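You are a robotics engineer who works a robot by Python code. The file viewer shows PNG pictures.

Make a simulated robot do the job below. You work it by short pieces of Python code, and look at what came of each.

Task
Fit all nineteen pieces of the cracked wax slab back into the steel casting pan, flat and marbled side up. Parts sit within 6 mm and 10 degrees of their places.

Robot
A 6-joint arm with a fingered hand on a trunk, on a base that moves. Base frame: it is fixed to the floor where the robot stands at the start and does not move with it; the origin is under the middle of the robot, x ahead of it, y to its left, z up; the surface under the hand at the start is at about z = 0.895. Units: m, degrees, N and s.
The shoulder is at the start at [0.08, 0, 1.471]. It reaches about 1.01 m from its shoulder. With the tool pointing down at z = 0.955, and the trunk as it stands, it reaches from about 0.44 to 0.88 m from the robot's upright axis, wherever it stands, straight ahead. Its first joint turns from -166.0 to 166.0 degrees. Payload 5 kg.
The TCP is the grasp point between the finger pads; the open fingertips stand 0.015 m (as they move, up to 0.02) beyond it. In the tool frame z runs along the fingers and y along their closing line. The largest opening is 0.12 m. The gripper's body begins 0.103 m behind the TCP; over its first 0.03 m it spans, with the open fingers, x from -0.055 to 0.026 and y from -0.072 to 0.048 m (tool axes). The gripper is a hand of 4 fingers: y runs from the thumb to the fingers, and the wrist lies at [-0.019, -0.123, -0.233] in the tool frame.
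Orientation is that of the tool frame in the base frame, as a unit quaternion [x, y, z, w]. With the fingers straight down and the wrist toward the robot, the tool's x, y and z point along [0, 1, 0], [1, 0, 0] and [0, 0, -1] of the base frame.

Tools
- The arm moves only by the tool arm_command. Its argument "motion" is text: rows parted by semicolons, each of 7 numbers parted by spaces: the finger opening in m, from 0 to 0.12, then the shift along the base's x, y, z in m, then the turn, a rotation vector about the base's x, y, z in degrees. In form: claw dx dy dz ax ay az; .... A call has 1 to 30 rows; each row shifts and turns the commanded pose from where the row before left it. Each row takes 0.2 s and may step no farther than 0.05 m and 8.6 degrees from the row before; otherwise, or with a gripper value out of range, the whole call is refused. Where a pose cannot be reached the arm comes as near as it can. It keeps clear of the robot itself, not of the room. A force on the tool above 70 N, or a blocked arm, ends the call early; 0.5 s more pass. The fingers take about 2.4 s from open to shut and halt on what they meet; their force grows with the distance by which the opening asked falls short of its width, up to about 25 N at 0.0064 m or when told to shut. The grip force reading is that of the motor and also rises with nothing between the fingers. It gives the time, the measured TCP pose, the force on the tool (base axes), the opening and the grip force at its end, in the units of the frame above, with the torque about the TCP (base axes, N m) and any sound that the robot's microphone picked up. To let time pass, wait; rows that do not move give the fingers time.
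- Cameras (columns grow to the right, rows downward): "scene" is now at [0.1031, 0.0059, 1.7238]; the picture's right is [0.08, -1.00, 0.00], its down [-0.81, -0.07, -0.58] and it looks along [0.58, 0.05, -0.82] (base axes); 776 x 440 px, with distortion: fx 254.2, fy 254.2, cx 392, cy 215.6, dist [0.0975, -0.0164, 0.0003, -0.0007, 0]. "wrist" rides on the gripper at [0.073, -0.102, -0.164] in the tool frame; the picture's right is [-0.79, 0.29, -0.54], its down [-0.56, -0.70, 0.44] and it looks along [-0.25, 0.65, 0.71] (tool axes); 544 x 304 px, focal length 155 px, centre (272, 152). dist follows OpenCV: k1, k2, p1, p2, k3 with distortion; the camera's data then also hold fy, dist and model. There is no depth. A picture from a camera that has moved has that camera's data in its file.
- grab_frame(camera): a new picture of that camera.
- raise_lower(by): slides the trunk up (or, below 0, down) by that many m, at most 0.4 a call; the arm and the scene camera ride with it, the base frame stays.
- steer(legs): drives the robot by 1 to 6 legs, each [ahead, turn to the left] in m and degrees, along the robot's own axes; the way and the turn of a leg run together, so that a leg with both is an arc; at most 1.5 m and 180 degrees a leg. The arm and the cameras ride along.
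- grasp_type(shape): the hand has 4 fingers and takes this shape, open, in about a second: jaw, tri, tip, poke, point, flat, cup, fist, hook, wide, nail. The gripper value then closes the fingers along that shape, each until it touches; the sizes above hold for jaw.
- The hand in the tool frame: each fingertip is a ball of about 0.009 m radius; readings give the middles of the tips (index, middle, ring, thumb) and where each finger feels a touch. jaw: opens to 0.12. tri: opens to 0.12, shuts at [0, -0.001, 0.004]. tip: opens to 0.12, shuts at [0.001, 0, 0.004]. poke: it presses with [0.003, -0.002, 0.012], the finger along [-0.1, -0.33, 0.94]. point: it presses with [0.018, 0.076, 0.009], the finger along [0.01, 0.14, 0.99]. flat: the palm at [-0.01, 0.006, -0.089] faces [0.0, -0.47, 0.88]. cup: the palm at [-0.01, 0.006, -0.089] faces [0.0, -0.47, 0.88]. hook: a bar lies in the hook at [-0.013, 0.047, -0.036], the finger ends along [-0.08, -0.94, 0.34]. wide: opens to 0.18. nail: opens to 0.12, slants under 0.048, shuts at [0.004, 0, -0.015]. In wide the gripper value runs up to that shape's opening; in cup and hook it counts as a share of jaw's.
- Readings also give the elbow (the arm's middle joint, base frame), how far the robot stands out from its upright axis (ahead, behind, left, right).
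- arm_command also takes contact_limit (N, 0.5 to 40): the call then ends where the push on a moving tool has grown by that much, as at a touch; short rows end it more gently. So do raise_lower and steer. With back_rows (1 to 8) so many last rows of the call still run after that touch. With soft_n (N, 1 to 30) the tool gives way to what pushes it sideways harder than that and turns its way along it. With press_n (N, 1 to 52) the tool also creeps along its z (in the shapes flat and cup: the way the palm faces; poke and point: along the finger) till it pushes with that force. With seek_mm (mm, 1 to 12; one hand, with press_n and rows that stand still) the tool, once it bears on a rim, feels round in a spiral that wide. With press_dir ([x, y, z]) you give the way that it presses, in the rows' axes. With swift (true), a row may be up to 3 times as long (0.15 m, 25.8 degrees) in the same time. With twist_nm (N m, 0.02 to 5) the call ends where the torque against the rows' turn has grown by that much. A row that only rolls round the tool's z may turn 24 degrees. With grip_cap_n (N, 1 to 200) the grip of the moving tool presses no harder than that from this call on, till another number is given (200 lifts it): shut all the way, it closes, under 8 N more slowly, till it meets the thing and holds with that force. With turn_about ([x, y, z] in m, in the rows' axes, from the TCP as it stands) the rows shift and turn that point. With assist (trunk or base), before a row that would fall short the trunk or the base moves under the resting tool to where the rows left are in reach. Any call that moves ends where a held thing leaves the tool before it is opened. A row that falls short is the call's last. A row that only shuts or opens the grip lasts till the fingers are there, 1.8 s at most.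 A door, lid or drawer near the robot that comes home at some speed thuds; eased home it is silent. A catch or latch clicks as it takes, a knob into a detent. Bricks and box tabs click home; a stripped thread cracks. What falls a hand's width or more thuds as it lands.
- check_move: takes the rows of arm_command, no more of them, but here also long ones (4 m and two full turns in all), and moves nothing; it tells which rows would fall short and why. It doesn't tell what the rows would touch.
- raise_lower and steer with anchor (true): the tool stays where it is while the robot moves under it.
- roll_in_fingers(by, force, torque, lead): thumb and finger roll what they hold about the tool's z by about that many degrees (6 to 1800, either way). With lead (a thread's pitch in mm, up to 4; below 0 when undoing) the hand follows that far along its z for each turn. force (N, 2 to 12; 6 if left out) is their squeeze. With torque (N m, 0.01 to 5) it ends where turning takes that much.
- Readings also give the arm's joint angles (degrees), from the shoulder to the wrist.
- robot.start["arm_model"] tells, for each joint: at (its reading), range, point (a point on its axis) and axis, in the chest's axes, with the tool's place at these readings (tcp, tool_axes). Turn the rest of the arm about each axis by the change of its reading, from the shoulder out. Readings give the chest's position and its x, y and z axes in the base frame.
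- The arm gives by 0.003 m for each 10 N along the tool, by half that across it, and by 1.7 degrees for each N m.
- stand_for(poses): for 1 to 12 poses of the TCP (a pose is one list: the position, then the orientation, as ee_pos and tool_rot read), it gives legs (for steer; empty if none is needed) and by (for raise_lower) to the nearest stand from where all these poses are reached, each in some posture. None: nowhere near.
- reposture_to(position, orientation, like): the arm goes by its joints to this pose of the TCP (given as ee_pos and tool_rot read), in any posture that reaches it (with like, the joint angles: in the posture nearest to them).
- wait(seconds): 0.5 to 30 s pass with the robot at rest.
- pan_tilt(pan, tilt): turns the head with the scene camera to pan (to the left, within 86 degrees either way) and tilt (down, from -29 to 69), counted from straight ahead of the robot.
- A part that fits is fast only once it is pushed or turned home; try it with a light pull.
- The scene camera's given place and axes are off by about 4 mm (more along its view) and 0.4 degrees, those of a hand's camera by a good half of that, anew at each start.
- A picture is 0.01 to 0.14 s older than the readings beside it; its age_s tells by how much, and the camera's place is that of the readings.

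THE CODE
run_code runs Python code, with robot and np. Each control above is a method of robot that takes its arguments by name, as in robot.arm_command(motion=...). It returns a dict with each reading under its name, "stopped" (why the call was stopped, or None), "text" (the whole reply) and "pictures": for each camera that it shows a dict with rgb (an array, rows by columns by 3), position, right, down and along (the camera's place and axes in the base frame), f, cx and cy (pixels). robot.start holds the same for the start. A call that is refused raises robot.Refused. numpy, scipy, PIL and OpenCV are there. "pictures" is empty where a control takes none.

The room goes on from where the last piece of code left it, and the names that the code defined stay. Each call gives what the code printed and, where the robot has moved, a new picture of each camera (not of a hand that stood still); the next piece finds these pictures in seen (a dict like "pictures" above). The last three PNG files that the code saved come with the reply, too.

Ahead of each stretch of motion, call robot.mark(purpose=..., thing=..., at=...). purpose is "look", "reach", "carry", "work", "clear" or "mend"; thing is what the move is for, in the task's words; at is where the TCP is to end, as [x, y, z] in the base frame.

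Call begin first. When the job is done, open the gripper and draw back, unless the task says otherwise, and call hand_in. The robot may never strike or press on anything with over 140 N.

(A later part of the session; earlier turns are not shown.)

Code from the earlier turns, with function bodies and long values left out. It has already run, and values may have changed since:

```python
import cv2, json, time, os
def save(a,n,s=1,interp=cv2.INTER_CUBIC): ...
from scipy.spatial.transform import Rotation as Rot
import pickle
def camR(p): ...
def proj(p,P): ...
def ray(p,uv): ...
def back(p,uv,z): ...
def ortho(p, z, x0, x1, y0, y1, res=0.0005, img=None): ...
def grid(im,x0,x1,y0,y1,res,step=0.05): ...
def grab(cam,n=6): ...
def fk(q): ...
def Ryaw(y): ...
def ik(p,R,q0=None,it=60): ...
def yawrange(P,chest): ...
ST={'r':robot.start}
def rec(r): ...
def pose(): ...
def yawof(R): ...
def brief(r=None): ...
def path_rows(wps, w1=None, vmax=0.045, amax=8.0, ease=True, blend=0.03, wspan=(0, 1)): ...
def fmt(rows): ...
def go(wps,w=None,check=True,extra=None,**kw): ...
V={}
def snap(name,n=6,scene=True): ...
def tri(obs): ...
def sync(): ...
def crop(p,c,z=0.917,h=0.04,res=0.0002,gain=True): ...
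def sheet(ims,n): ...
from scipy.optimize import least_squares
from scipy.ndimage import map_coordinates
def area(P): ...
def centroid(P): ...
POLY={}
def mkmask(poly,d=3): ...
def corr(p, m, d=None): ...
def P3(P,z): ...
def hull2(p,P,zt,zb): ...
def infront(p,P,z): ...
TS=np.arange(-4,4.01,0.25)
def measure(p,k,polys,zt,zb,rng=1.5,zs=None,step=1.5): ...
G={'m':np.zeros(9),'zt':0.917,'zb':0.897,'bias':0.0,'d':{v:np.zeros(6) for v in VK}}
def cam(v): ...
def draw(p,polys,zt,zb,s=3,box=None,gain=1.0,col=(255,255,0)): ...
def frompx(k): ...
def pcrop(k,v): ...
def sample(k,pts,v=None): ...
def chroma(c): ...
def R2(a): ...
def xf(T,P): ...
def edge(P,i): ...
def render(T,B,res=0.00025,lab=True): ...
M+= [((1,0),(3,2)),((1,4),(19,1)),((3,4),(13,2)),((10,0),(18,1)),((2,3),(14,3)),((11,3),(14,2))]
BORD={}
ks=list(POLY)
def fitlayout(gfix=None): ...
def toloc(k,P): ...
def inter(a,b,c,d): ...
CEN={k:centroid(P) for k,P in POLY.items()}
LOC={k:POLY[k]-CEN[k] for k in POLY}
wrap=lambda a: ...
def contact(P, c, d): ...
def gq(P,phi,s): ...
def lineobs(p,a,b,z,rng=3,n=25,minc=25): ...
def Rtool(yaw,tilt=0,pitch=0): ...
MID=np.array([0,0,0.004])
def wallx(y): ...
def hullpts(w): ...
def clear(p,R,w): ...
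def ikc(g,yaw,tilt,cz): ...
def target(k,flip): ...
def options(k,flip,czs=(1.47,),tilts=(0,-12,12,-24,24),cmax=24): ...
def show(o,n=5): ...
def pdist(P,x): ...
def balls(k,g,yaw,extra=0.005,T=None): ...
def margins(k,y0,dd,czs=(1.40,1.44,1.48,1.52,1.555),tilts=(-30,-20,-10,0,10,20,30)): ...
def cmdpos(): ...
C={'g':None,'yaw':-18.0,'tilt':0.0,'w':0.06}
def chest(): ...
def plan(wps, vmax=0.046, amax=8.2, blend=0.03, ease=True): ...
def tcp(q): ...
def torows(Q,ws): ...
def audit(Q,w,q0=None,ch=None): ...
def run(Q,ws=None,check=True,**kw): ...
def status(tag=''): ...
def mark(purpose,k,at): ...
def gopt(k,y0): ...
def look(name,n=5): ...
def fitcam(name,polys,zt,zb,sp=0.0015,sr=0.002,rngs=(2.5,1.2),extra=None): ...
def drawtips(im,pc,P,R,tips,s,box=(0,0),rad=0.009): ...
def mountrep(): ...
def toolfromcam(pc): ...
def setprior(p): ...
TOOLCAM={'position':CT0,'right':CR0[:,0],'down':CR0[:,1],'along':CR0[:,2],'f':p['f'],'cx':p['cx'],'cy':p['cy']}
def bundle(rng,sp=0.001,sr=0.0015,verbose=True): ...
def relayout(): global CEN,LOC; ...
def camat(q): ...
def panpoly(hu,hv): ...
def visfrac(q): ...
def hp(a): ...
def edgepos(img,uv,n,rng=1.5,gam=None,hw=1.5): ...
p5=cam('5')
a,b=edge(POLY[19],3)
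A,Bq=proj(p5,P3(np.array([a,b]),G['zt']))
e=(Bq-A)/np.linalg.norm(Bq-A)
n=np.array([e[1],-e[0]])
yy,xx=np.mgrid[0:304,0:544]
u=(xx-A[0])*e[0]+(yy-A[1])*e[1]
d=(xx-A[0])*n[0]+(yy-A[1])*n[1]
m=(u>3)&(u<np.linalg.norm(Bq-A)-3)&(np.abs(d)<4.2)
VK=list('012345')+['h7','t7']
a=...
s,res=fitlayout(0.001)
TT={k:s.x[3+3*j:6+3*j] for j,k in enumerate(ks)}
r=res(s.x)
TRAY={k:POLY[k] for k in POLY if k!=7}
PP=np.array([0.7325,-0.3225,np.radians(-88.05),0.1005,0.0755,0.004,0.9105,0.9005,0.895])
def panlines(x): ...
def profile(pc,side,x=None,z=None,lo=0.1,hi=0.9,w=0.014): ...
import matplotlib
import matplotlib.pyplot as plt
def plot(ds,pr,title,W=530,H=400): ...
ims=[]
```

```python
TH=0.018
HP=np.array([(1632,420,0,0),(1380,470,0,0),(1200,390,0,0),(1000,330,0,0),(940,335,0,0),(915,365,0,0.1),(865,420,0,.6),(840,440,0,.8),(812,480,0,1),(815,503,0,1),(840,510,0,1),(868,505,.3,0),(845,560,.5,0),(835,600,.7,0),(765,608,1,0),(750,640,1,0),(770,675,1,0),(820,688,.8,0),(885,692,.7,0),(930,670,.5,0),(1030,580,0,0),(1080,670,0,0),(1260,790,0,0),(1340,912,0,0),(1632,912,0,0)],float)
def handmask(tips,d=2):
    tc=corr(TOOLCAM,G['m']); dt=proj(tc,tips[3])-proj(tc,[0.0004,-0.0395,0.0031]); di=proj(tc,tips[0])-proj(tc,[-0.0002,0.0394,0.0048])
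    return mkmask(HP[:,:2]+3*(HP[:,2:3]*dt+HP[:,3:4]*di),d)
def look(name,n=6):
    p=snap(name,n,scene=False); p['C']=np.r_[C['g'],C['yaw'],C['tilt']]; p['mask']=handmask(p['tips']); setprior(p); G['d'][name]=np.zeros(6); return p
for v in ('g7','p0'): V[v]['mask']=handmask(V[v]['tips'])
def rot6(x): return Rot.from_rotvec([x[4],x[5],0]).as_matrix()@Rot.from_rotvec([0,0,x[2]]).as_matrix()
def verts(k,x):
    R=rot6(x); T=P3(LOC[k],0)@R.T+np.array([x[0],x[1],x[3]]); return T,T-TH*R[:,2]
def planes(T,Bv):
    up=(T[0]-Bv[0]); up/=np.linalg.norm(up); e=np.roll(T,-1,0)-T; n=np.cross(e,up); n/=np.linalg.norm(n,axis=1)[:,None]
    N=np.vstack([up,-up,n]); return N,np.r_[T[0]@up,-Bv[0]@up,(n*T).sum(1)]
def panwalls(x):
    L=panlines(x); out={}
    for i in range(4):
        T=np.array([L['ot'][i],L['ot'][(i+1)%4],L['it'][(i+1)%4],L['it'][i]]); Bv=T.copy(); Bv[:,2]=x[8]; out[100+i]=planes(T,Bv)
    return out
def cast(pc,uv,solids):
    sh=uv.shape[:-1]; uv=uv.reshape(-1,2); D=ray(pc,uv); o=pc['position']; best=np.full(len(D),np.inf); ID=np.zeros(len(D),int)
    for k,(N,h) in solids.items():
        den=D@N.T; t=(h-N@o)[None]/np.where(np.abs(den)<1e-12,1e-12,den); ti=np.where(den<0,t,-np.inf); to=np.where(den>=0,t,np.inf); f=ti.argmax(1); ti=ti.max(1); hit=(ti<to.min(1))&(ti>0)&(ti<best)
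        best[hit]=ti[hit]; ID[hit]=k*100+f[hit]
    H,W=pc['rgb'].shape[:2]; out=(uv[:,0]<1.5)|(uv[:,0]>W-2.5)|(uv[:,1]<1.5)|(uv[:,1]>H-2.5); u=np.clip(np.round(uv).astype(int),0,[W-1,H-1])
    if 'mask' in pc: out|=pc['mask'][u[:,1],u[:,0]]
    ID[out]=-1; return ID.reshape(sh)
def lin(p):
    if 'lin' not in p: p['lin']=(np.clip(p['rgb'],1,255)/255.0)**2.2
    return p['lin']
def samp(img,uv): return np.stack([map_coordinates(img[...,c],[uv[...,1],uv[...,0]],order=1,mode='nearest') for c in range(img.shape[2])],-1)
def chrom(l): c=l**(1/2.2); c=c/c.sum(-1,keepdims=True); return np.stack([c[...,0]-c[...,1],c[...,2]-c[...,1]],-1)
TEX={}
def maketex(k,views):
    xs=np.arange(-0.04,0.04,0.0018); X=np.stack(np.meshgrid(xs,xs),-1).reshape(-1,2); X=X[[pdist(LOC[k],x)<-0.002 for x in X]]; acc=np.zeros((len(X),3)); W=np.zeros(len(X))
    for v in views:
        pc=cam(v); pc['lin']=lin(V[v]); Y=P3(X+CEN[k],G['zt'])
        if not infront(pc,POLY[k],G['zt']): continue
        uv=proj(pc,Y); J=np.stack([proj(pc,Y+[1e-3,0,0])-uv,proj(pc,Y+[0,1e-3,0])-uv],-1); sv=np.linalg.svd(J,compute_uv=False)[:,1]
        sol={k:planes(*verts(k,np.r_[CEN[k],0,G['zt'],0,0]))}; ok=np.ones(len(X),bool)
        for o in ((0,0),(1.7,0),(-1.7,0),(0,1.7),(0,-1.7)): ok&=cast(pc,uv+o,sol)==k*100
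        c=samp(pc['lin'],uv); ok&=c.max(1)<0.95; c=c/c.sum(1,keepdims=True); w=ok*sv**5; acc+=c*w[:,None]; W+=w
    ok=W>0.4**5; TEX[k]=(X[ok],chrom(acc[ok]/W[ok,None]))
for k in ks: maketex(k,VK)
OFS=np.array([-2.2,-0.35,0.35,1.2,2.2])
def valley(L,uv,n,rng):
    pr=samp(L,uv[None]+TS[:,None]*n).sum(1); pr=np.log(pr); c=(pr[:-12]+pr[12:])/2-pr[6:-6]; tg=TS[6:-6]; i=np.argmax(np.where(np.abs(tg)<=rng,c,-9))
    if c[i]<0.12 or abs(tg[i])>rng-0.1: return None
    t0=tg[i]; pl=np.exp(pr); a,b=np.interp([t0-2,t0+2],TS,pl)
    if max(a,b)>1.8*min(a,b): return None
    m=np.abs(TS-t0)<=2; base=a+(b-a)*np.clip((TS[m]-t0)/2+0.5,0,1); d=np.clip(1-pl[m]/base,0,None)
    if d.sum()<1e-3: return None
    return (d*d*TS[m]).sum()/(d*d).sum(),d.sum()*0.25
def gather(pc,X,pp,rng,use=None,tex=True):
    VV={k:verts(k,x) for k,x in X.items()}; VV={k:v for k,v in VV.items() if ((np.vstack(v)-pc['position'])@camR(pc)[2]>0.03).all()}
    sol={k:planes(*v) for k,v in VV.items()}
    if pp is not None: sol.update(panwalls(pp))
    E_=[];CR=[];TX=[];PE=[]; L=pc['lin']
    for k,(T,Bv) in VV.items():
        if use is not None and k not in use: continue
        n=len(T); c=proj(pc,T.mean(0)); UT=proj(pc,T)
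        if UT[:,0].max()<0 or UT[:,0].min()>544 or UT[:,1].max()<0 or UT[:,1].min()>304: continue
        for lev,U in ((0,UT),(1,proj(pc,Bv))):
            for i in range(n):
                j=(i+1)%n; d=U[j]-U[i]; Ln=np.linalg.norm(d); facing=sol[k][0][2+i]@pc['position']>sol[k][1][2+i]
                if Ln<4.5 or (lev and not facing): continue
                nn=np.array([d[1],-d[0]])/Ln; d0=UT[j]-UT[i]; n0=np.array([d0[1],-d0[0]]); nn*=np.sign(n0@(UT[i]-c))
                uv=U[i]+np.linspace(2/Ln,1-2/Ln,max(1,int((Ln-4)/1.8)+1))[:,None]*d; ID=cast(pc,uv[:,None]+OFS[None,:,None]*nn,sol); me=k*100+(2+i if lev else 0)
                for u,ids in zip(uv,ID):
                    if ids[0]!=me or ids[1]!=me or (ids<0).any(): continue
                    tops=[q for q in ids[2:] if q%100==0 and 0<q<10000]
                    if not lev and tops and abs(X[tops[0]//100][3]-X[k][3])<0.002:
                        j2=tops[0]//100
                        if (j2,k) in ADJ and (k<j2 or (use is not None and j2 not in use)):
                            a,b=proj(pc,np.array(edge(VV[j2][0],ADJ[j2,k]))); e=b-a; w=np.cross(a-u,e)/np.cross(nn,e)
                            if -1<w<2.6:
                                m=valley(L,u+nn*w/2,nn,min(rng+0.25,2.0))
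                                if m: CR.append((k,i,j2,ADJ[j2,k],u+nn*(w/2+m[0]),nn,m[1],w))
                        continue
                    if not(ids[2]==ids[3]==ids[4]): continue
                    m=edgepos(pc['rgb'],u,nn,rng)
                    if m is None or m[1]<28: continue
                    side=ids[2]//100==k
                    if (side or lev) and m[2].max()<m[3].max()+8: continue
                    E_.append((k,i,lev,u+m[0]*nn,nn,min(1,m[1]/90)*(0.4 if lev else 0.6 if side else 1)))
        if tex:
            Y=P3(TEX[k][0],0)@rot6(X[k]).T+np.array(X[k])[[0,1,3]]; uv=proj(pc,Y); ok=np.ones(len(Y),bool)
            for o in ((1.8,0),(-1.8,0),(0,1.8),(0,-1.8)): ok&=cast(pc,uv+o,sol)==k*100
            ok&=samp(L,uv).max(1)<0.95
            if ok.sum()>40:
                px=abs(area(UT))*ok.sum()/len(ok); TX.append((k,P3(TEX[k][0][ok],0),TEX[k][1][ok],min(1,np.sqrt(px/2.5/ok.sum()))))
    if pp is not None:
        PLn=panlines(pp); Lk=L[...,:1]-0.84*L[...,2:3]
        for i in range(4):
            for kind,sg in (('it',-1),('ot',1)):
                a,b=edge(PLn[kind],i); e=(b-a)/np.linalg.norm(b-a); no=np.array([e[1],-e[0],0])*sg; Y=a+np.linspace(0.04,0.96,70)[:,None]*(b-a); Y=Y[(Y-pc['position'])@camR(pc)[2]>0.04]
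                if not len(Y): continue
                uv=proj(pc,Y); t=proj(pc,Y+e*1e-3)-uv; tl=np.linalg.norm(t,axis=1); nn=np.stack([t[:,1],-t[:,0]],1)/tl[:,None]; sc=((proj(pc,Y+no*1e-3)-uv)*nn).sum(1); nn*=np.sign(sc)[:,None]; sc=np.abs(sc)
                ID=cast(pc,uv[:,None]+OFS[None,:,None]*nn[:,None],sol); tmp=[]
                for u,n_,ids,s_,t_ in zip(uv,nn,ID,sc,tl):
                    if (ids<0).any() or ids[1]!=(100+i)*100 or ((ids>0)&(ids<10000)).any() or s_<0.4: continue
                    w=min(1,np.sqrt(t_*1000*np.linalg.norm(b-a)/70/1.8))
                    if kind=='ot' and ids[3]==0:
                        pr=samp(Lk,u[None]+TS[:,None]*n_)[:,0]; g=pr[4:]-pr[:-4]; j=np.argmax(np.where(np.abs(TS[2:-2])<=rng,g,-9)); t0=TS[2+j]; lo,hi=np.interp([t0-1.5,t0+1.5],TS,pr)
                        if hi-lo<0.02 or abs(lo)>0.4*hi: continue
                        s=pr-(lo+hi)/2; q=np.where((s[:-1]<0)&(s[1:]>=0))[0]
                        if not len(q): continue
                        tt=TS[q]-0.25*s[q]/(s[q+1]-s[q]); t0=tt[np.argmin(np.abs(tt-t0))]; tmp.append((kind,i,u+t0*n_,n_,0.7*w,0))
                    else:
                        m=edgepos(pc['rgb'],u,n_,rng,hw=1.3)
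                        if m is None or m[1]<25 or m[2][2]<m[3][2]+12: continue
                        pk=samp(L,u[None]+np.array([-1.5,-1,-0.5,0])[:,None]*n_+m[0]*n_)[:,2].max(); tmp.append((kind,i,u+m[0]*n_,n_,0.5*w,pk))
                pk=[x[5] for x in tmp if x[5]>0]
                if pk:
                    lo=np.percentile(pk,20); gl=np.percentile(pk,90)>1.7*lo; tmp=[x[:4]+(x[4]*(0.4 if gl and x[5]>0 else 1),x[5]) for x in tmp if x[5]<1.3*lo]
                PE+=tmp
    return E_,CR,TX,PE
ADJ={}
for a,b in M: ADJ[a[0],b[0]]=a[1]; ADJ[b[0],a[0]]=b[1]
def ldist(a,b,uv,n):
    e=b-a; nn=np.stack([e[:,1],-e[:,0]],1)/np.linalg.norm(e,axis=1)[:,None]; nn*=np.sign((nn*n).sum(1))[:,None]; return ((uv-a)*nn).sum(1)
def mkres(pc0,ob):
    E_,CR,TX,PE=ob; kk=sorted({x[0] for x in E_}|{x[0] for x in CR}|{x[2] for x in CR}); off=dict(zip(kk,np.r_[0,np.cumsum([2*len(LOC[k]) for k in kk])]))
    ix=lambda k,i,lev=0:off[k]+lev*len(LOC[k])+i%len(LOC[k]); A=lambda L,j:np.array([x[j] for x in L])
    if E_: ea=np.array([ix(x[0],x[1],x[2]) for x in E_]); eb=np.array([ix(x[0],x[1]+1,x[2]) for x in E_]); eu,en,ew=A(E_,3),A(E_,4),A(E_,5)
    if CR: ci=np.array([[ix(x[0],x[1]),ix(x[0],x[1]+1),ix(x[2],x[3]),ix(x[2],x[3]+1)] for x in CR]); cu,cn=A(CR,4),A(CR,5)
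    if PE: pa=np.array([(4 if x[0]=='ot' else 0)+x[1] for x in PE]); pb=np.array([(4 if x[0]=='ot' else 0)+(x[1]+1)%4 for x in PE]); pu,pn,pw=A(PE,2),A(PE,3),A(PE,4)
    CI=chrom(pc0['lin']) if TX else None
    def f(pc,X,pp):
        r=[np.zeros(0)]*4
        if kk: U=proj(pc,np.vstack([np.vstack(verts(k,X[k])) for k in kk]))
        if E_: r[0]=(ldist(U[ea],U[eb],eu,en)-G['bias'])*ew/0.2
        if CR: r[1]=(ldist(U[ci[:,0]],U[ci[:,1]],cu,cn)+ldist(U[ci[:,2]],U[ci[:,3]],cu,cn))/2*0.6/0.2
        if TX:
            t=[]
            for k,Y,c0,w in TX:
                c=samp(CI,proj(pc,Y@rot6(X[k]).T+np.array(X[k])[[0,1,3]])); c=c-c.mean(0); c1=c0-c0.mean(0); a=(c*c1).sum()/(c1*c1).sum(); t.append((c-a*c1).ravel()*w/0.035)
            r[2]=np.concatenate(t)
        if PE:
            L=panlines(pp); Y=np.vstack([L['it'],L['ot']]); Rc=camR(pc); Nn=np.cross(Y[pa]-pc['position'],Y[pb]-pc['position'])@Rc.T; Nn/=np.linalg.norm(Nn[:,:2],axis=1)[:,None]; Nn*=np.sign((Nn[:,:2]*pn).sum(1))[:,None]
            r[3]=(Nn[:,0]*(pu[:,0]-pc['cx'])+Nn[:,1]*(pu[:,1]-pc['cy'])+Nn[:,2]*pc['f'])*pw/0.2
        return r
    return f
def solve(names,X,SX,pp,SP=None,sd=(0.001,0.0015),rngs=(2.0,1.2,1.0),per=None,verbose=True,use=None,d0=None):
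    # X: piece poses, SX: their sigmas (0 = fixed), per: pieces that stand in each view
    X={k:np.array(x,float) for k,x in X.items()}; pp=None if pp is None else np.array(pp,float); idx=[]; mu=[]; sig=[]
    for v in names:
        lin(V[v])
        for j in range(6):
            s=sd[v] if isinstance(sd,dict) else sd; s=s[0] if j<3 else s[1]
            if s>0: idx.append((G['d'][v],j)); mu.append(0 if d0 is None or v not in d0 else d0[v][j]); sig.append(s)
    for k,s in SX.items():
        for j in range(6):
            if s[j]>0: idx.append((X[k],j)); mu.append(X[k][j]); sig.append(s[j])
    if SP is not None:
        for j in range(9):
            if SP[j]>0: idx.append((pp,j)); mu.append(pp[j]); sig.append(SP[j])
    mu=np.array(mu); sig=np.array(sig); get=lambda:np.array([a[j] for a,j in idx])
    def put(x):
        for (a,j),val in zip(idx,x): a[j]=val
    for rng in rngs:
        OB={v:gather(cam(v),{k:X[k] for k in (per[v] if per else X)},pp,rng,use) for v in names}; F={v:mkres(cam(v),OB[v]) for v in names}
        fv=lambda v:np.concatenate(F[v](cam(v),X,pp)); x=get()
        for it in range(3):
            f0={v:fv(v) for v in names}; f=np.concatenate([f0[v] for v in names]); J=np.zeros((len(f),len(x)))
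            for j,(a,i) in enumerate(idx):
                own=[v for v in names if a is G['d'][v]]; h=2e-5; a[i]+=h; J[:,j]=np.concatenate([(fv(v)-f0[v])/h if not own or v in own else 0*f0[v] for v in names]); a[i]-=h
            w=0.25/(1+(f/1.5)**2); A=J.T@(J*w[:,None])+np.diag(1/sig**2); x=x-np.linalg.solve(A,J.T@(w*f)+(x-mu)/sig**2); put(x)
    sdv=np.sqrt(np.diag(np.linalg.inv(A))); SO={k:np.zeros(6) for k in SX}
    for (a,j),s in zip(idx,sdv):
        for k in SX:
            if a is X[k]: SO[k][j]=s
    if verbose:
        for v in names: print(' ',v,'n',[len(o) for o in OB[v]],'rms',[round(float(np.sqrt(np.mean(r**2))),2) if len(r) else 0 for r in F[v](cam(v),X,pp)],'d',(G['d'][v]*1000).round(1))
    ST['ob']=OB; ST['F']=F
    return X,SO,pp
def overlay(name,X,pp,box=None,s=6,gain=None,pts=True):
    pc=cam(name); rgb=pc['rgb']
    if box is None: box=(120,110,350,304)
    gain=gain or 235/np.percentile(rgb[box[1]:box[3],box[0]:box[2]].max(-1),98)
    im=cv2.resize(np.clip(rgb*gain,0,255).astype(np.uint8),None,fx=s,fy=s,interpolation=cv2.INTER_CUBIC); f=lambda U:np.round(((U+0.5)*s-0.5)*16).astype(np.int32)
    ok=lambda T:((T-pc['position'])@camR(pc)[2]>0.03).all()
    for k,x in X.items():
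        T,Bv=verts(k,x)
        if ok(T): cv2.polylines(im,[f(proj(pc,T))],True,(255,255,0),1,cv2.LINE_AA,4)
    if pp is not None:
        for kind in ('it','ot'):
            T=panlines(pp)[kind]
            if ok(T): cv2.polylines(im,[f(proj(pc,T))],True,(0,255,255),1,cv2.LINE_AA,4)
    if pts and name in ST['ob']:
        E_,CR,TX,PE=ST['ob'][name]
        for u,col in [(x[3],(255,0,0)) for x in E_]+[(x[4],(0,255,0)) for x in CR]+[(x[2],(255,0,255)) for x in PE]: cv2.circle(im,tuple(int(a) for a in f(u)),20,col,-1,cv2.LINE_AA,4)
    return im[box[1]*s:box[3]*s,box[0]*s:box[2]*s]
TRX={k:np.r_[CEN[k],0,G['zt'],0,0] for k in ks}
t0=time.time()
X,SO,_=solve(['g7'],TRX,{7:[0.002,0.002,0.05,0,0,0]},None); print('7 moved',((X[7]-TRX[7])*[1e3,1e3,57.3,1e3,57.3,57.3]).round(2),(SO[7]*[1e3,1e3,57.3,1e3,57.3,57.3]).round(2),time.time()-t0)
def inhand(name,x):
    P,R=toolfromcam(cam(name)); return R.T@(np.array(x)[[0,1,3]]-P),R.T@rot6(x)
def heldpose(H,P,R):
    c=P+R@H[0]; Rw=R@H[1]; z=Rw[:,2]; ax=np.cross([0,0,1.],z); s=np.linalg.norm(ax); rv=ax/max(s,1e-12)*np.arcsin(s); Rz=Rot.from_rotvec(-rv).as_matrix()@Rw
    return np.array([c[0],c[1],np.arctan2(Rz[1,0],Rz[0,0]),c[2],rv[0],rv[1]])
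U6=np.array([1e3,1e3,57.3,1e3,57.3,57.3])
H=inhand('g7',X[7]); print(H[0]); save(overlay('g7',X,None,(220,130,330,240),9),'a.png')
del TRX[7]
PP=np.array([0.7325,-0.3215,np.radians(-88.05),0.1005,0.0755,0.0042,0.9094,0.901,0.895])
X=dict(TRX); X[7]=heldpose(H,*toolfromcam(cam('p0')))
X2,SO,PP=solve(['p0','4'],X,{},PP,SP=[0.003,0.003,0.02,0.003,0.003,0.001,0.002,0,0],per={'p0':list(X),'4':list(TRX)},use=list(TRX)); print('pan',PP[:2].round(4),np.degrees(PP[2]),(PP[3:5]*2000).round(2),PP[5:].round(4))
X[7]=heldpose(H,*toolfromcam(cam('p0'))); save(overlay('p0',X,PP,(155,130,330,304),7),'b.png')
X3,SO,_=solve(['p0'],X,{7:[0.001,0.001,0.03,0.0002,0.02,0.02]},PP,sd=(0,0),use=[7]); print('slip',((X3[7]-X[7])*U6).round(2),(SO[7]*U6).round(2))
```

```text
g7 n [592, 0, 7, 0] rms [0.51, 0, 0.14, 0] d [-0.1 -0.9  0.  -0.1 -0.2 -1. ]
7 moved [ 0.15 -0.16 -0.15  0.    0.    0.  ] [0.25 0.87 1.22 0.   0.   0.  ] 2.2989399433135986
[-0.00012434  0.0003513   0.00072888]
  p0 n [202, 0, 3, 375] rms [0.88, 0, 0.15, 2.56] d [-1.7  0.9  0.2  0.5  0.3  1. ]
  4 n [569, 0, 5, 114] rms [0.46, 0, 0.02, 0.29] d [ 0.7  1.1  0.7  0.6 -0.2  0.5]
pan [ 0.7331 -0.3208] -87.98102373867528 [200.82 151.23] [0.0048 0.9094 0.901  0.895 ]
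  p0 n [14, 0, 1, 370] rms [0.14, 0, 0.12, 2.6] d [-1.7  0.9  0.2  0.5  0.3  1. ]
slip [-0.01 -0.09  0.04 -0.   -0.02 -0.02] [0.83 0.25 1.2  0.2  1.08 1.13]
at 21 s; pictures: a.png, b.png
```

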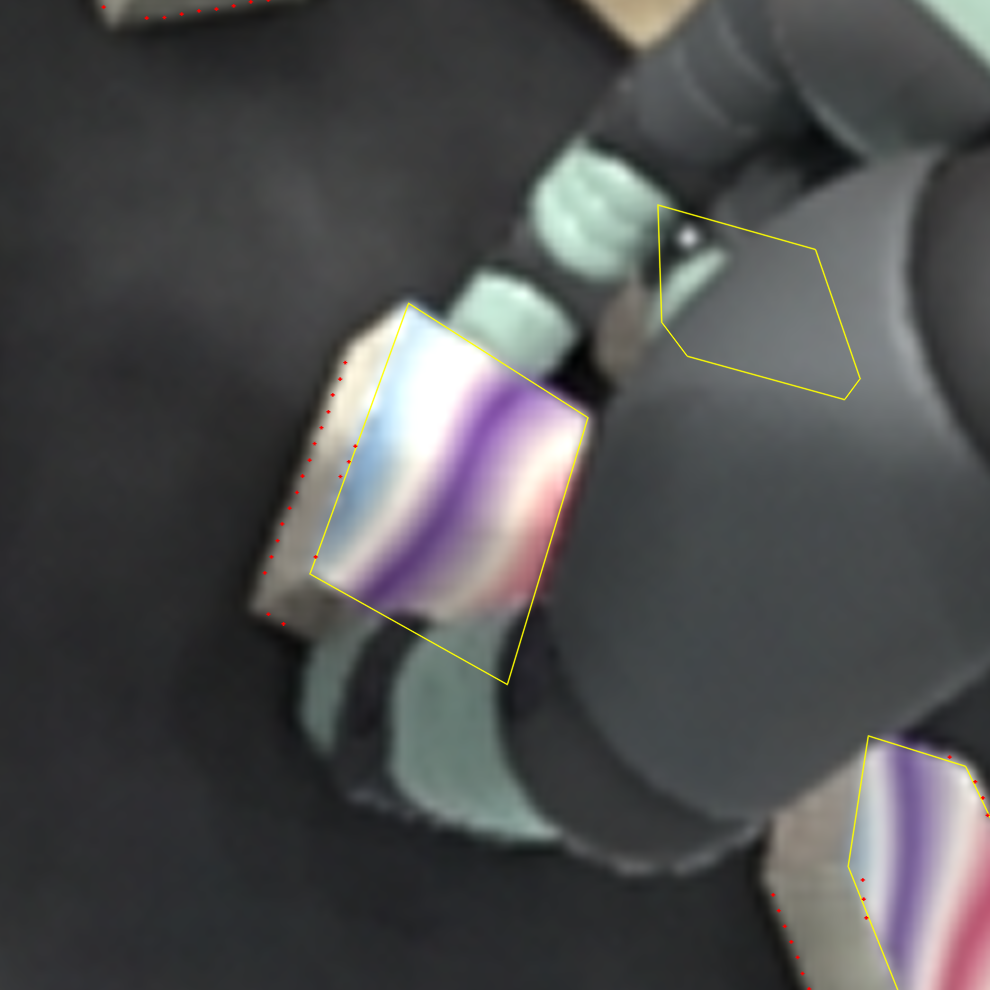

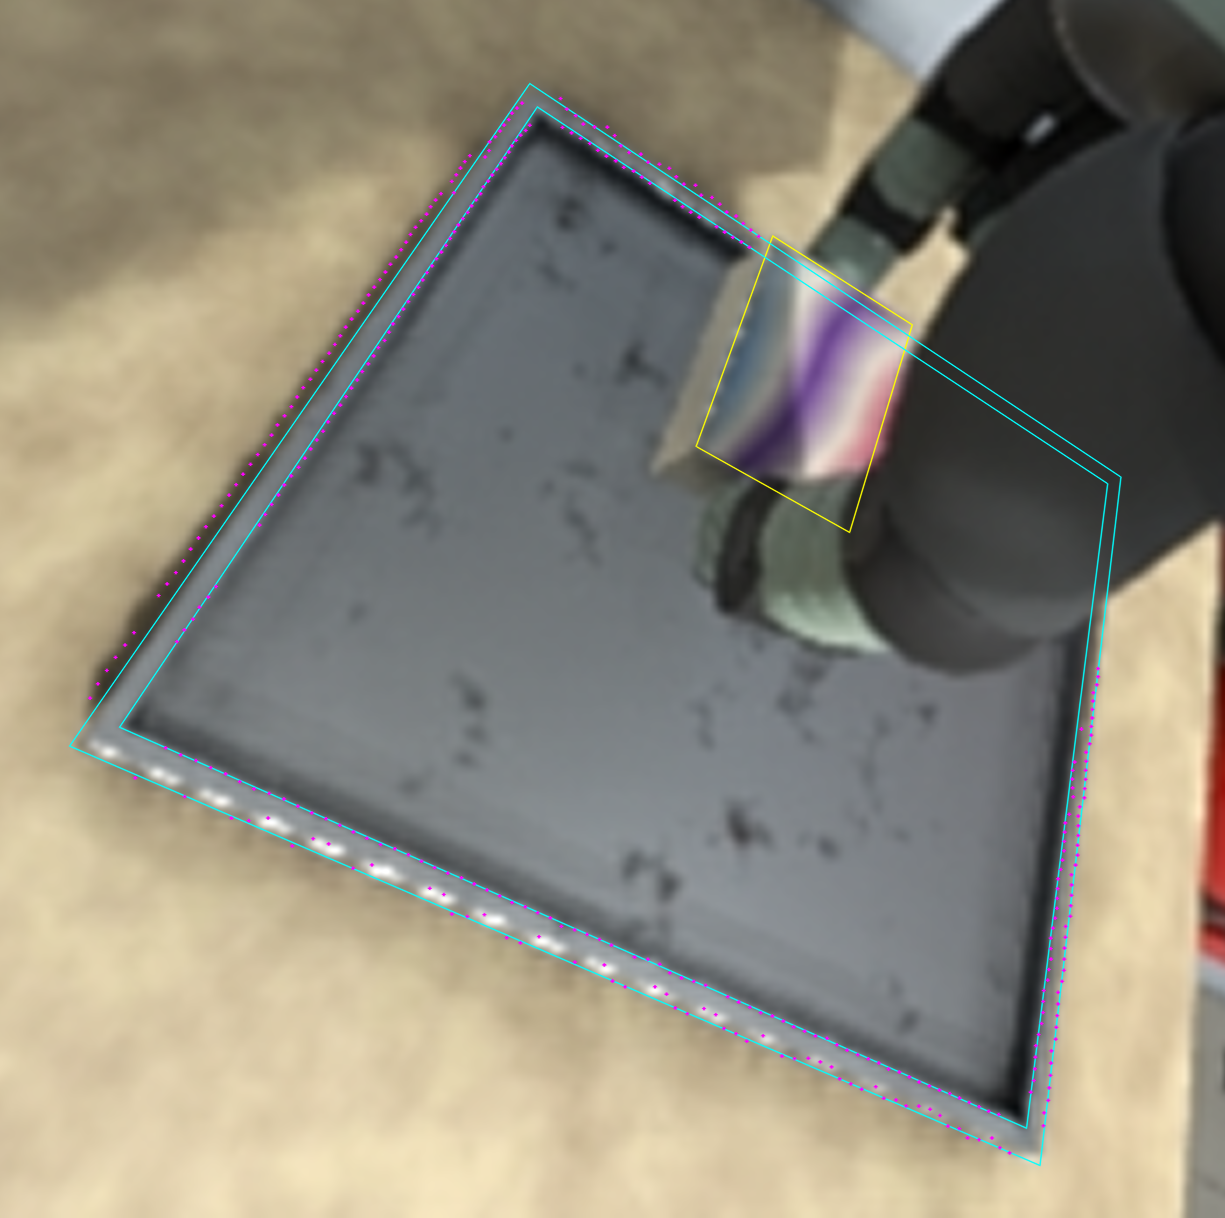

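```python
HT=np.array([(1632,420,0),(1380,470,0),(1200,390,0),(1000,330,0),(940,335,0),(915,365,0),(913,460,0),(880,497,0),(860,527,0),(850,552,.1),(842,590,.1),(832,603,.6),(810,608,.7),(793,613,.9),(773,611,1),(757,623,1),(751,643,1),(768,677,1),(820,690,.8),(885,694,.7),(930,672,.5),(1030,580,0),(1080,670,0),(1260,790,0),(1340,912,0),(1632,912,0)],float)
HI=np.array([(918,362,.1),(865,418,.6),(840,438,.8),(811,480,1),(815,503,1),(835,511,1),(858,508,1),(885,510,.3),(930,450,0)],float)
def setmask(p,held=None):
    tc=corr(TOOLCAM,G['m']); tips=p['tips']; dt=proj(tc,tips[3])-proj(tc,[0.0004,-0.0395,0.0031]); di=proj(tc,tips[0])-proj(tc,[-0.0002,0.0394,0.0048])
    p['mask']=mkmask(HT[:,:2]+3*HT[:,2:3]*dt,1); p['mask2']=mkmask(HI[:,:2]+3*HI[:,2:3]*di,1); p['held']=held
def look(name,held=None,n=6):
    p=snap(name,n,scene=False); p['C']=np.r_[C['g'],C['yaw'],C['tilt']]; setmask(p,held); setprior(p); G['d'][name]=np.zeros(6); return p
for v in ('g7','p0'): setmask(V[v],7)
def cast(pc,uv,solids):
    sh=uv.shape[:-1]; uv=uv.reshape(-1,2); D=ray(pc,uv); o=pc['position']; best=np.full(len(D),np.inf); ID=np.zeros(len(D),int)
    for k,(N,h) in solids.items():
        den=D@N.T; t=(h-N@o)[None]/np.where(np.abs(den)<1e-12,1e-12,den); ti=np.where(den<0,t,-np.inf); to=np.where(den>=0,t,np.inf); f=ti.argmax(1); ti=ti.max(1); hit=(ti<to.min(1))&(ti>0)&(ti<best)
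        best[hit]=ti[hit]; ID[hit]=k*100+f[hit]
    H,W=pc['rgb'].shape[:2]; out=(uv[:,0]<1.5)|(uv[:,0]>W-2.5)|(uv[:,1]<1.5)|(uv[:,1]>H-2.5); u=np.clip(np.round(uv).astype(int),0,[W-1,H-1])
    if 'mask' in pc: out|=pc['mask'][u[:,1],u[:,0]]
    if 'mask2' in pc: ID[pc['mask2'][u[:,1],u[:,0]]&(ID//100!=(pc.get('held') or -5))]=-2
    ID[out]=-1; return ID.reshape(sh)
def gather(pc,X,pp,rng,use=None,tex=True):
    VV={k:verts(k,x) for k,x in X.items()}; VV={k:v for k,v in VV.items() if ((np.vstack(v)-pc['position'])@camR(pc)[2]>0.03).all()}
    sol={k:planes(*v) for k,v in VV.items()}
    if pp is not None: sol.update(panwalls(pp))
    E_=[];CR=[];TX=[];PE=[]; L=pc['lin']
    for k,(T,Bv) in VV.items():
        if use is not None and k not in use: continue
        n=len(T); c=proj(pc,T.mean(0)); UT=proj(pc,T)
        if UT[:,0].max()<0 or UT[:,0].min()>544 or UT[:,1].max()<0 or UT[:,1].min()>304: continue
        for lev,U in ((0,UT),(1,proj(pc,Bv))):
            for i in range(n):
                j=(i+1)%n; d=U[j]-U[i]; Ln=np.linalg.norm(d); facing=sol[k][0][2+i]@pc['position']>sol[k][1][2+i]
                if Ln<4.5 or (lev and not facing): continue
                nn=np.array([d[1],-d[0]])/Ln; d0=UT[j]-UT[i]; n0=np.array([d0[1],-d0[0]]); nn*=np.sign(n0@(UT[i]-c))
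                uv=U[i]+np.linspace(2/Ln,1-2/Ln,max(1,int((Ln-4)/1.5)+1))[:,None]*d; ID=cast(pc,uv[:,None]+OFS[None,:,None]*nn,sol); me=k*100+(2+i if lev else 0)
                for u,ids in zip(uv,ID):
                    if ids[0]!=me or ids[1]!=me or (ids==-1).any() or ((ids==-2).any() and k!=pc.get('held')): continue
                    tops=[q for q in ids[2:] if q%100==0 and 0<q<10000]
                    if not lev and tops and abs(X[tops[0]//100][3]-X[k][3])<0.002:
                        j2=tops[0]//100
                        if (j2,k) in ADJ and (k<j2 or (use is not None and j2 not in use)):
                            a,b=proj(pc,np.array(edge(VV[j2][0],ADJ[j2,k]))); e=b-a; w=np.cross(a-u,e)/np.cross(nn,e)
                            if -1<w<2.6:
                                m=valley(L,u+nn*w/2,nn,min(rng+0.25,2.0))
                                if m: CR.append((k,i,j2,ADJ[j2,k],u+nn*(w/2+m[0]),nn,m[1],w))
                        continue
                    if not(ids[2]==ids[3]==ids[4]): continue
                    m=edgepos(pc['rgb'],u,nn,rng)
                    if m is None or m[1]<28: continue
                    side=ids[2]//100==k
                    if lev and m[2].max()<m[3].max()+8 and pp is None: continue
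                    E_.append((k,i,lev,u+m[0]*nn,nn,min(1,m[1]/90)*(0.4 if lev else 0.6 if side or ids[2]==-2 else 1)))
        if tex:
            Y=P3(TEX[k][0],0)@rot6(X[k]).T+np.array(X[k])[[0,1,3]]; uv=proj(pc,Y); ok=np.ones(len(Y),bool)
            for o in ((1.8,0),(-1.8,0),(0,1.8),(0,-1.8)): ok&=cast(pc,uv+o,sol)==k*100
            ok&=samp(L,uv).max(1)<0.95
            if ok.sum()>40:
                px=abs(area(UT))*ok.sum()/len(ok); TX.append((k,P3(TEX[k][0][ok],0),TEX[k][1][ok],3.0*min(1,np.sqrt(px/2.5/ok.sum()))))
    if pp is not None:
        PLn=panlines(pp); Lk=L[...,:1]-0.84*L[...,2:3]
        for i in range(4):
            for kind,sg in (('it',-1),('ot',1)):
                a,b=edge(PLn[kind],i); e=(b-a)/np.linalg.norm(b-a); no=np.array([e[1],-e[0],0])*sg; Y=a+np.linspace(0.04,0.96,70)[:,None]*(b-a); Y=Y[(Y-pc['position'])@camR(pc)[2]>0.04]
                if not len(Y): continue
                uv=proj(pc,Y); t=proj(pc,Y+e*1e-3)-uv; tl=np.linalg.norm(t,axis=1); nn=np.stack([t[:,1],-t[:,0]],1)/tl[:,None]; sc=((proj(pc,Y+no*1e-3)-uv)*nn).sum(1); nn*=np.sign(sc)[:,None]; sc=np.abs(sc)
                ID=cast(pc,uv[:,None]+OFS[None,:,None]*nn[:,None],sol); tmp=[]
                for u,n_,ids,s_,t_ in zip(uv,nn,ID,sc,tl):
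                    if (ids<0).any() or ids[1]!=(100+i)*100 or ((ids>0)&(ids<10000)).any() or s_<0.4: continue
                    w=min(1,np.sqrt(t_*1000*np.linalg.norm(b-a)/70/1.8)); pr=samp(L,u[None]+TS[:,None]*n_); rim=pr[(TS>-2.3)&(TS<-0.4)]; outs=pr[(TS>0.4)&(TS<2.6)]
                    pk=rim[:,2].max()
                    if kind=='ot' and outs[:,0].min()>0.75*np.median(rim[:,0]):
                        pr=pr[:,0]-0.84*pr[:,2]; g=pr[4:]-pr[:-4]; j=np.argmax(np.where(np.abs(TS[2:-2])<=rng,g,-9)); t0=TS[2+j]; lo,hi=np.interp([t0-1.5,t0+1.5],TS,pr)
                        if hi-lo<0.02 or abs(lo)>0.4*hi or ids[3]!=0: continue
                        s=pr-(lo+hi)/2; q=np.where((s[:-1]<0)&(s[1:]>=0))[0]
                        if not len(q): continue
                        tt=TS[q]-0.25*s[q]/(s[q+1]-s[q]); t0=tt[np.argmin(np.abs(tt-t0))]; tmp.append((kind,i,u+t0*n_,n_,0.45*w,pk))
                    else:
                        pr=pr[:,2]; g=pr[:-4]-pr[4:]; j=np.argmax(np.where(np.abs(TS[2:-2])<=rng,g,-9)); t0=TS[2+j]; hi,lo=np.interp([t0-1.3,t0+1.3],TS,pr)
                        if hi<1.3*lo: continue
                        s=(lo+hi)/2-pr; q=np.where((s[:-1]<0)&(s[1:]>=0))[0]
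                        if not len(q): continue
                        tt=TS[q]-0.25*s[q]/(s[q+1]-s[q]); t0=tt[np.argmin(np.abs(tt-t0))]; tmp.append((kind,i,u+t0*n_,n_,0.5*w,pk))
                if tmp:
                    pk=np.array([x[5] for x in tmp]); lo=np.percentile(pk,20); gl=len(pk)>3 and np.percentile(np.abs(np.diff(pk)),80)>0.25*lo
                    PE+=[x[:4]+(x[4]*(0.3 if gl else 1),x[5]) for x in tmp if not gl or x[5]<1.4*lo]
    return E_,CR,TX,PE
X=dict(TRX); X[7]=np.r_[CEN[7],0,G['zt'],0,0]
X1,SO,_=solve(['g7'],X,{7:[0.002,0.002,0.05,0,0,0]},None); print('7 moved',((X1[7]-X[7])*U6).round(2),(SO[7]*U6).round(2))
H=inhand('g7',X1[7]); print(H[0]); save(overlay('g7',X1,None,(220,130,330,240),9),'a.png')
X[7]=heldpose(H,*toolfromcam(cam('p0')))
X2,SO,PP=solve(['p0','4'],X,{},PP,SP=[0.003,0.003,0.02,0.003,0.003,0.001,0.002,0,0],per={'p0':list(X),'4':list(TRX)},use=list(TRX)); print('pan',PP[:2].round(4),np.degrees(PP[2]),(PP[3:5]*2000).round(2),PP[5:].round(4))
def panrep(v):
    r=ST['F'][v](cam(v),X2,PP)[3]; PE=ST['ob'][v][3]
    print(v,{(kd,i):(len(q),round(float(np.median(q)),2)) for kd in ('it','ot') for i in range(4) for q in [[a/x[4]*0.2 for a,x in zip(r,PE) if x[:2]==(kd,i)]] if q})
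panrep('p0'); panrep('4')
X[7]=heldpose(H,*toolfromcam(cam('p0'))); save(overlay('p0',X,PP,(155,130,330,304),7),'b.png')
X3,SO,_=solve(['p0'],X,{7:[0.001,0.001,0.03,0.0002,0.02,0.02]},PP,sd=(0,0),use=[7]); print('slip',((X3[7]-X[7])*U6).round(2),(SO[7]*U6).round(2))
```

```text
g7 n [780, 0, 7, 0] rms [0.61, 0, 0.42, 0] d [-0.2 -1.  -0.   0.4 -0.5 -1.1]
7 moved [ 0.14 -0.32 -0.18  0.    0.    0.  ] [0.07 0.22 0.27 0.   0.   0.  ]
[-0.00011616  0.00019543  0.00072897]
  p0 n [263, 0, 3, 384] rms [0.91, 0, 0.45, 0.65] d [-1.9  0.8  0.2  0.6 -0.2  0.9]
  4 n [678, 0, 5, 114] rms [0.44, 0, 0.05, 0.16] d [ 0.7  1.1  0.7  0.7 -0.2  0.5]
pan [ 0.7329 -0.3212] -87.98460349500458 [200.7  151.25] [0.0043 0.9096 0.901  0.895 ]
p0 {('it', 0): (70, 0.02), ('it', 1): (45, -0.03), ('it', 2): (18, 0.32), ('it', 3): (70, -0.05), ('ot', 0): (44, 0.4), ('ot', 1): (47, 0.01), ('ot', 2): (20, 0.42), ('ot', 3): (70, -0.05)}
4 {('it', 0): (57, 0.05), ('ot', 0): (57, 0.05)}
  p0 n [49, 0, 1, 382] rms [0.48, 0, 0.39, 0.65] d [-1.9  0.8  0.2  0.6 -0.2  0.9]
slip [ 0.12 -0.1   0.02 -0.01 -0.12  0.29] [0.28 0.11 0.33 0.2  0.85 0.84]
at 21 s; pictures: a.png, b.png
```

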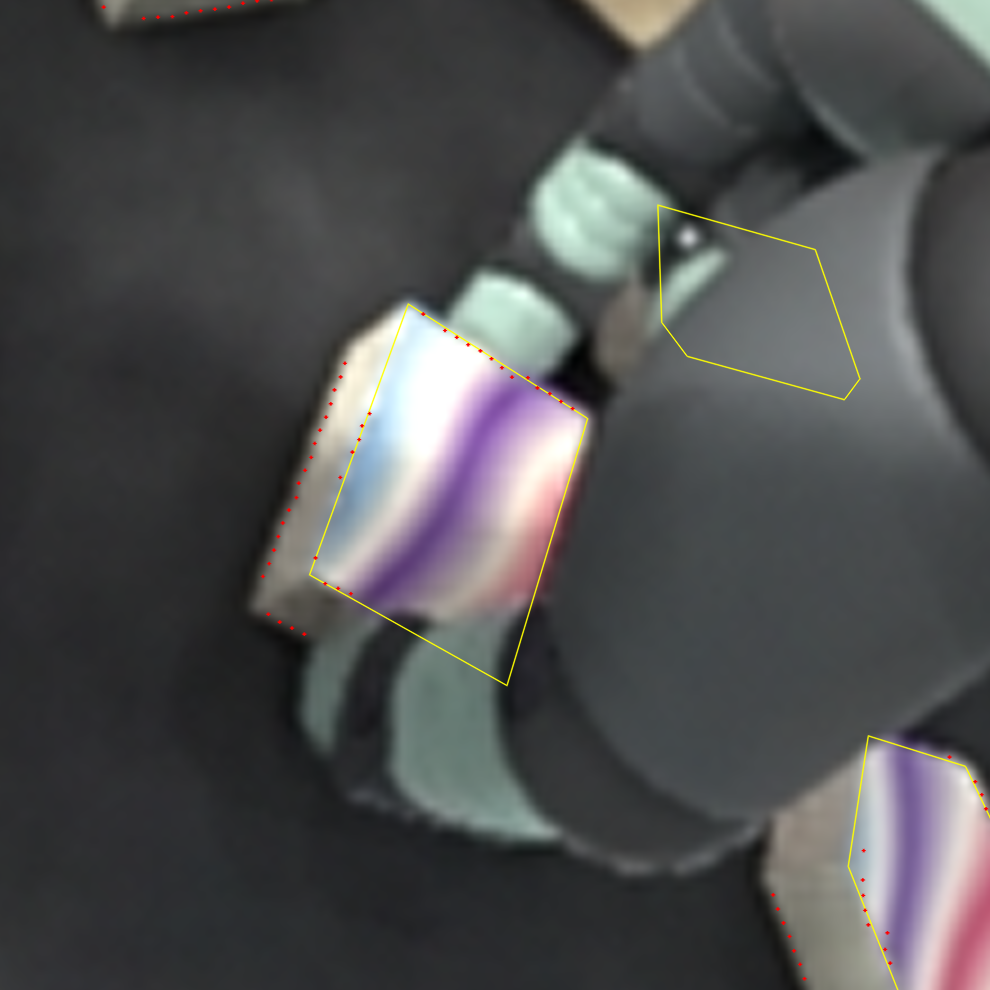

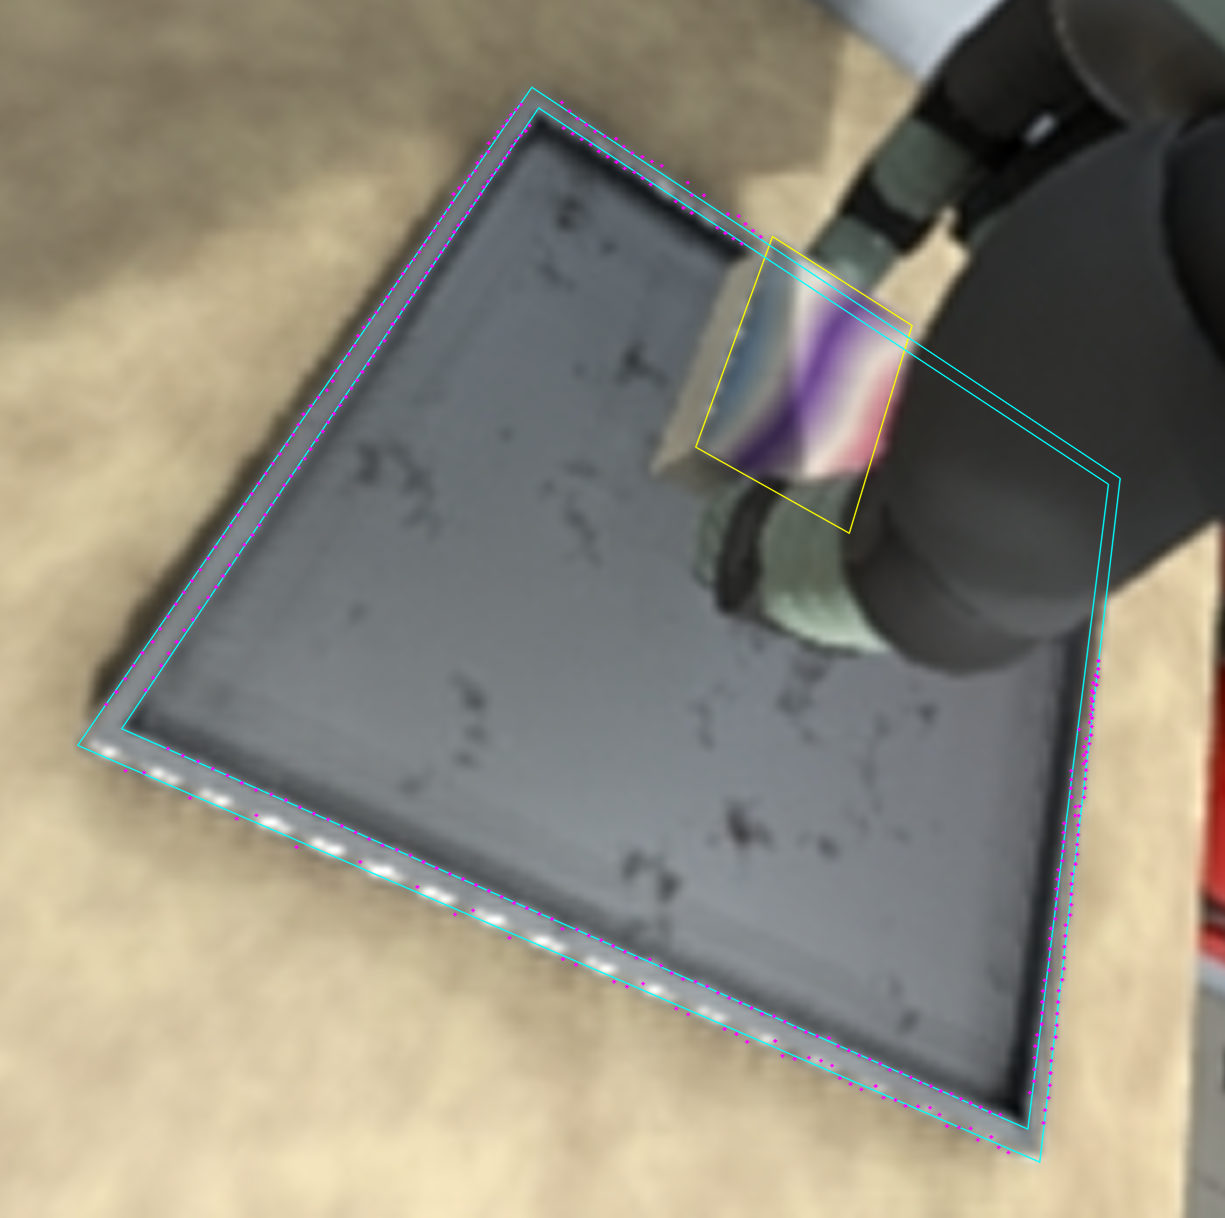

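```python
PLACED={}; PSIG={}
ZF=0.901
def nominal(k):
    a=PP[2]+np.pi; return np.r_[PP[:2]+R2(a)@TT[k][:2],TT[k][2]+a]
def gaps(k,pos):
    # gaps of piece k to its neighbours in pos and to the walls: {name:(g0,g1,normal)}
    Q=xf(pos[k][:3],LOC[k]); out={}
    for j in pos:
        if (k,j) in ADJ:
            p0,p1=edge(Q,ADJ[k,j]); q0,q1=edge(xf(pos[j][:3],LOC[j]),ADJ[j,k]); e=(p1-p0)+(q0-q1); e/=np.linalg.norm(e); n=np.array([e[1],-e[0]])
            sh=((q0+q1-p0-p1)/2)@e; L=np.linalg.norm(p1-p0)
            if L<0.011: out[j]=(((q0+q1-p0-p1)/2)@n,)*2+(n,)
            else: out[j]=((q1-p0)@n,(q0-p1)@n,n)
    for (kk,i),b in BORD.items():
        if kk==k:
            n=R2(PP[2]+np.pi)@b; h=PP[3] if b[0] else PP[4]; p0,p1=edge(Q,i); nm={(1,0):'left',(-1,0):'right',(0,-1):'back',(0,1):'front'}[int(b[0]),int(b[1])]
            out[nm]=(h-(p0-PP[:2])@n,h-(p1-PP[:2])@n,n)
    return out
def gtxt(k,pos): return {j:(round(float(v[0])*1e3,1),round(float(v[1])*1e3,1)) for j,v in gaps(k,pos).items()}
def aim(k,g0=0.0005,want=None,verbose=True):
    want=want or {}; nom=nominal(k)
    def res(x):
        pos=dict(PLACED); pos[k]=nom+x*[1e-3,1e-3,1/57.3]; r=[x[0]*0.03,x[1]*0.03,x[2]*0.7]
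        for j,v in gaps(k,pos).items():
            for g in v[:2]:
                g*=1e3
                if j in ('front','right') and j not in want: r.append(3*min(0,g-1.5)); continue
                t=want.get(j,g0)*1e3; short=j in PLACED and np.linalg.norm(np.subtract(*edge(LOC[k],ADJ[k,j])))<0.011
                r.append((g-t)*(3 if g<t else 0.2 if short else 1))
        return np.array(r)
    x=least_squares(res,np.zeros(3)).x; t=nom+x*[1e-3,1e-3,1/57.3]
    if verbose: print('aim',k,'off nominal',x.round(1),gtxt(k,{**PLACED,k:t}))
    return t
def entry(k,t,cl=0.0018,low=False,dmax=0.006):
    gs=gaps(k,{**PLACED,k:t}); gs={j:v for j,v in gs.items() if low or j in PLACED}
    if not gs: return t.copy()
    def res(d): return np.r_[[5*min(0,(min(v[:2])*1e3-v[2]@d)-cl*1e3) for v in gs.values()],0.25*d]
    d=least_squares(res,np.zeros(2)).x*1e-3; d*=min(1,dmax/max(np.linalg.norm(d),1e-9)); e=t.copy(); e[:2]+=d
    print('entry',(d*1e3).round(1),gtxt(k,{**PLACED,k:e})); return e
def sightmid(name):
    P,R=toolfromcam(cam(name)); return P+R@MID
def cmdfor(name,xh,t,zbot):
    # commanded pose that takes the held piece (seen at xh in picture name) to t with its underside at zbot
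    c0=V[name]['C']; m=sightmid(name); bot=verts(CUR['k'],xh)[1]; cb=np.array(xh)[[0,1,3]]-0.8*TH*rot6(xh)[:,2]; da=np.radians(wrap(np.degrees(t[2]-xh[2])))
    m2=t[:2]-R2(da)@(cb[:2]-m[:2]); return np.r_[c0[:2]+m2-m[:2],c0[2]+zbot-(xh[3]-TH),c0[3]+np.degrees(da),c0[4]]
def tipdrop(over):
    # height of the held piece's underside above the lowest point of the given tips
    tips=ST['r']['fingertips']; R=Rtool(0,C['tilt']); zb=(R@CUR['H'][0])[2]-TH
    return {n:zb-((R@np.array(tips[i]))[2]-rr) for n,i,rr in (('index',0,0.0098),('thumb',3,0.0105))}[over]
def seepan(name,held=True,loose=(),verbose=True,sp=None):
    k=CUR['k']; p=look(name,k if held else None); X=dict(PLACED); SX={j:PSIG[j] for j in PLACED}
    for j in loose: SX[j]=np.maximum(SX[j],[0.0006,0.0006,0.015,0,0,0])
    if held: X[k]=heldpose(CUR['H'],*toolfromcam(cam(name)))
    TR={j:TRX[j] for j in TRX}
    for rngs in ((3.0,),(1.6,1.0)):
        X1,SO,_=solve([name],X,SX if rngs[0]<3 else {},PP,sd=(0.0012,0.002),rngs=rngs,use=list(PLACED),verbose=verbose and rngs[0]<3)
        if held: X[k]=heldpose(CUR['H'],*toolfromcam(cam(name)))
    mv={j:((X1[j]-PLACED[j])*U6)[:3].round(1).tolist() for j in PLACED if np.abs((X1[j]-PLACED[j])*U6)[:3].max()>0.25}
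    if mv: print('  moved',mv)
    for j in PLACED: PLACED[j]=X1[j]; X[j]=X1[j]; PSIG[j]=np.minimum(np.hypot(SO[j],[0.00015,0.00015,0.004,0,0,0]),[0.001,0.001,0.03,0,0,0])
    if held:
        ob=ST['ob']; X3,SO,_=solve([name],X,{k:[0.0005,0.0005,0.02,0.0002,0.012,0.012]},PP,sd=(0,0),use=[k],rngs=(1.5,1.0),verbose=False)
        ST['ob']={name:tuple(a+b for a,b in zip(ob[name],ST['ob'][name]))}
        print('  slip',((X3[k]-X[k])*U6).round(2),'tilt',(X3[k]*U6)[4:].round(1),'under',round(X3[k][3]-TH,4)); X[k]=(X[k]+X3[k])/2 if np.abs((X3[k]-X[k])*U6).max()<0.7 else X3[k]; CUR['x']=X[k]
        print('  gaps',gtxt(k,X),'sight-cmd',((sightmid(name)-C['g'])*1e3).round(1))
    CUR['view']=name; return X
def here(): return np.r_[C['g'],C['yaw'],C['tilt']]
CUR={'k':7,'H':H,'w':0.0471}
t=aim(7); e=entry(7,t,0.0025,low=True); zb=PP[6]+0.0006+tipdrop('index'); print('underside at release',zb)
xh=heldpose(H,*toolfromcam(cam('p0'))); ce=cmdfor('p0',xh,e,zb+0.0012); up=ce.copy(); up[2]+=0.016
mark('carry',7,tcp(ce)[0])
Q=plan([up,ce+[0,0,0.006,0,0]],blend=0.012,vmax=0.03); Q=np.vstack([Q,ce+[0,0,0.003,0,0],ce]); print(audit(Q,0.05)); r=run(Q); status()
X=seepan('e7'); save(overlay('e7',X,PP,(190,130,360,304),7),'b.png')
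```

```text
aim 7 off nominal [ 0.7  0.4 -0.1] {'left': (0.5, 0.8), 'back': (0.8, 0.5)}
entry [-2.  -2.1] {'left': (2.5, 2.8), 'back': (2.8, 2.5)}
underside at release 0.9066380616496725
{'n': 6, 'mg': np.float64(33.1), 'at': 0, 'cl': np.float64(82.4), 'clat': 4, 'dq': np.float64(3.2), 'q': array([ 29.03909231,  23.44632755,   0.        ,  80.99271471,
        17.98839011, -71.97036962, -29.79389732])}
 t 23.0 pos [0.7813, -0.2404, 0.9267] err [-0.5  0.3  1.1] [0.2 0.2 0.4] F [0.3, 0.2, -1.1] w 0.0405 gf 7.8 cz 1.4693 tips [-0.0007, 0.0292, 0.0054] [-0.0003, -0.0315, 0.0044] {'touch': [[-0.0006, 0.0229, 0.0049], None, None, [0.0003, -0.0236, 0.0042]]}
  e7 n [0, 0, 0, 126] rms [0, 0, 0, 1.82] d [-0.3  0.2 -0.5  0.4  0.4 -0.1]
  slip [ 0.08 -0.13 -0.01 -0.01 -0.21  0.24] tilt [-0.1  0.5] under 0.9069
  gaps {'left': (3.8, 4.3), 'back': (1.3, 1.2)} sight-cmd [-0.7  0.4 -0. ]
at 23 s; pictures: scene, wrist, b.png
```

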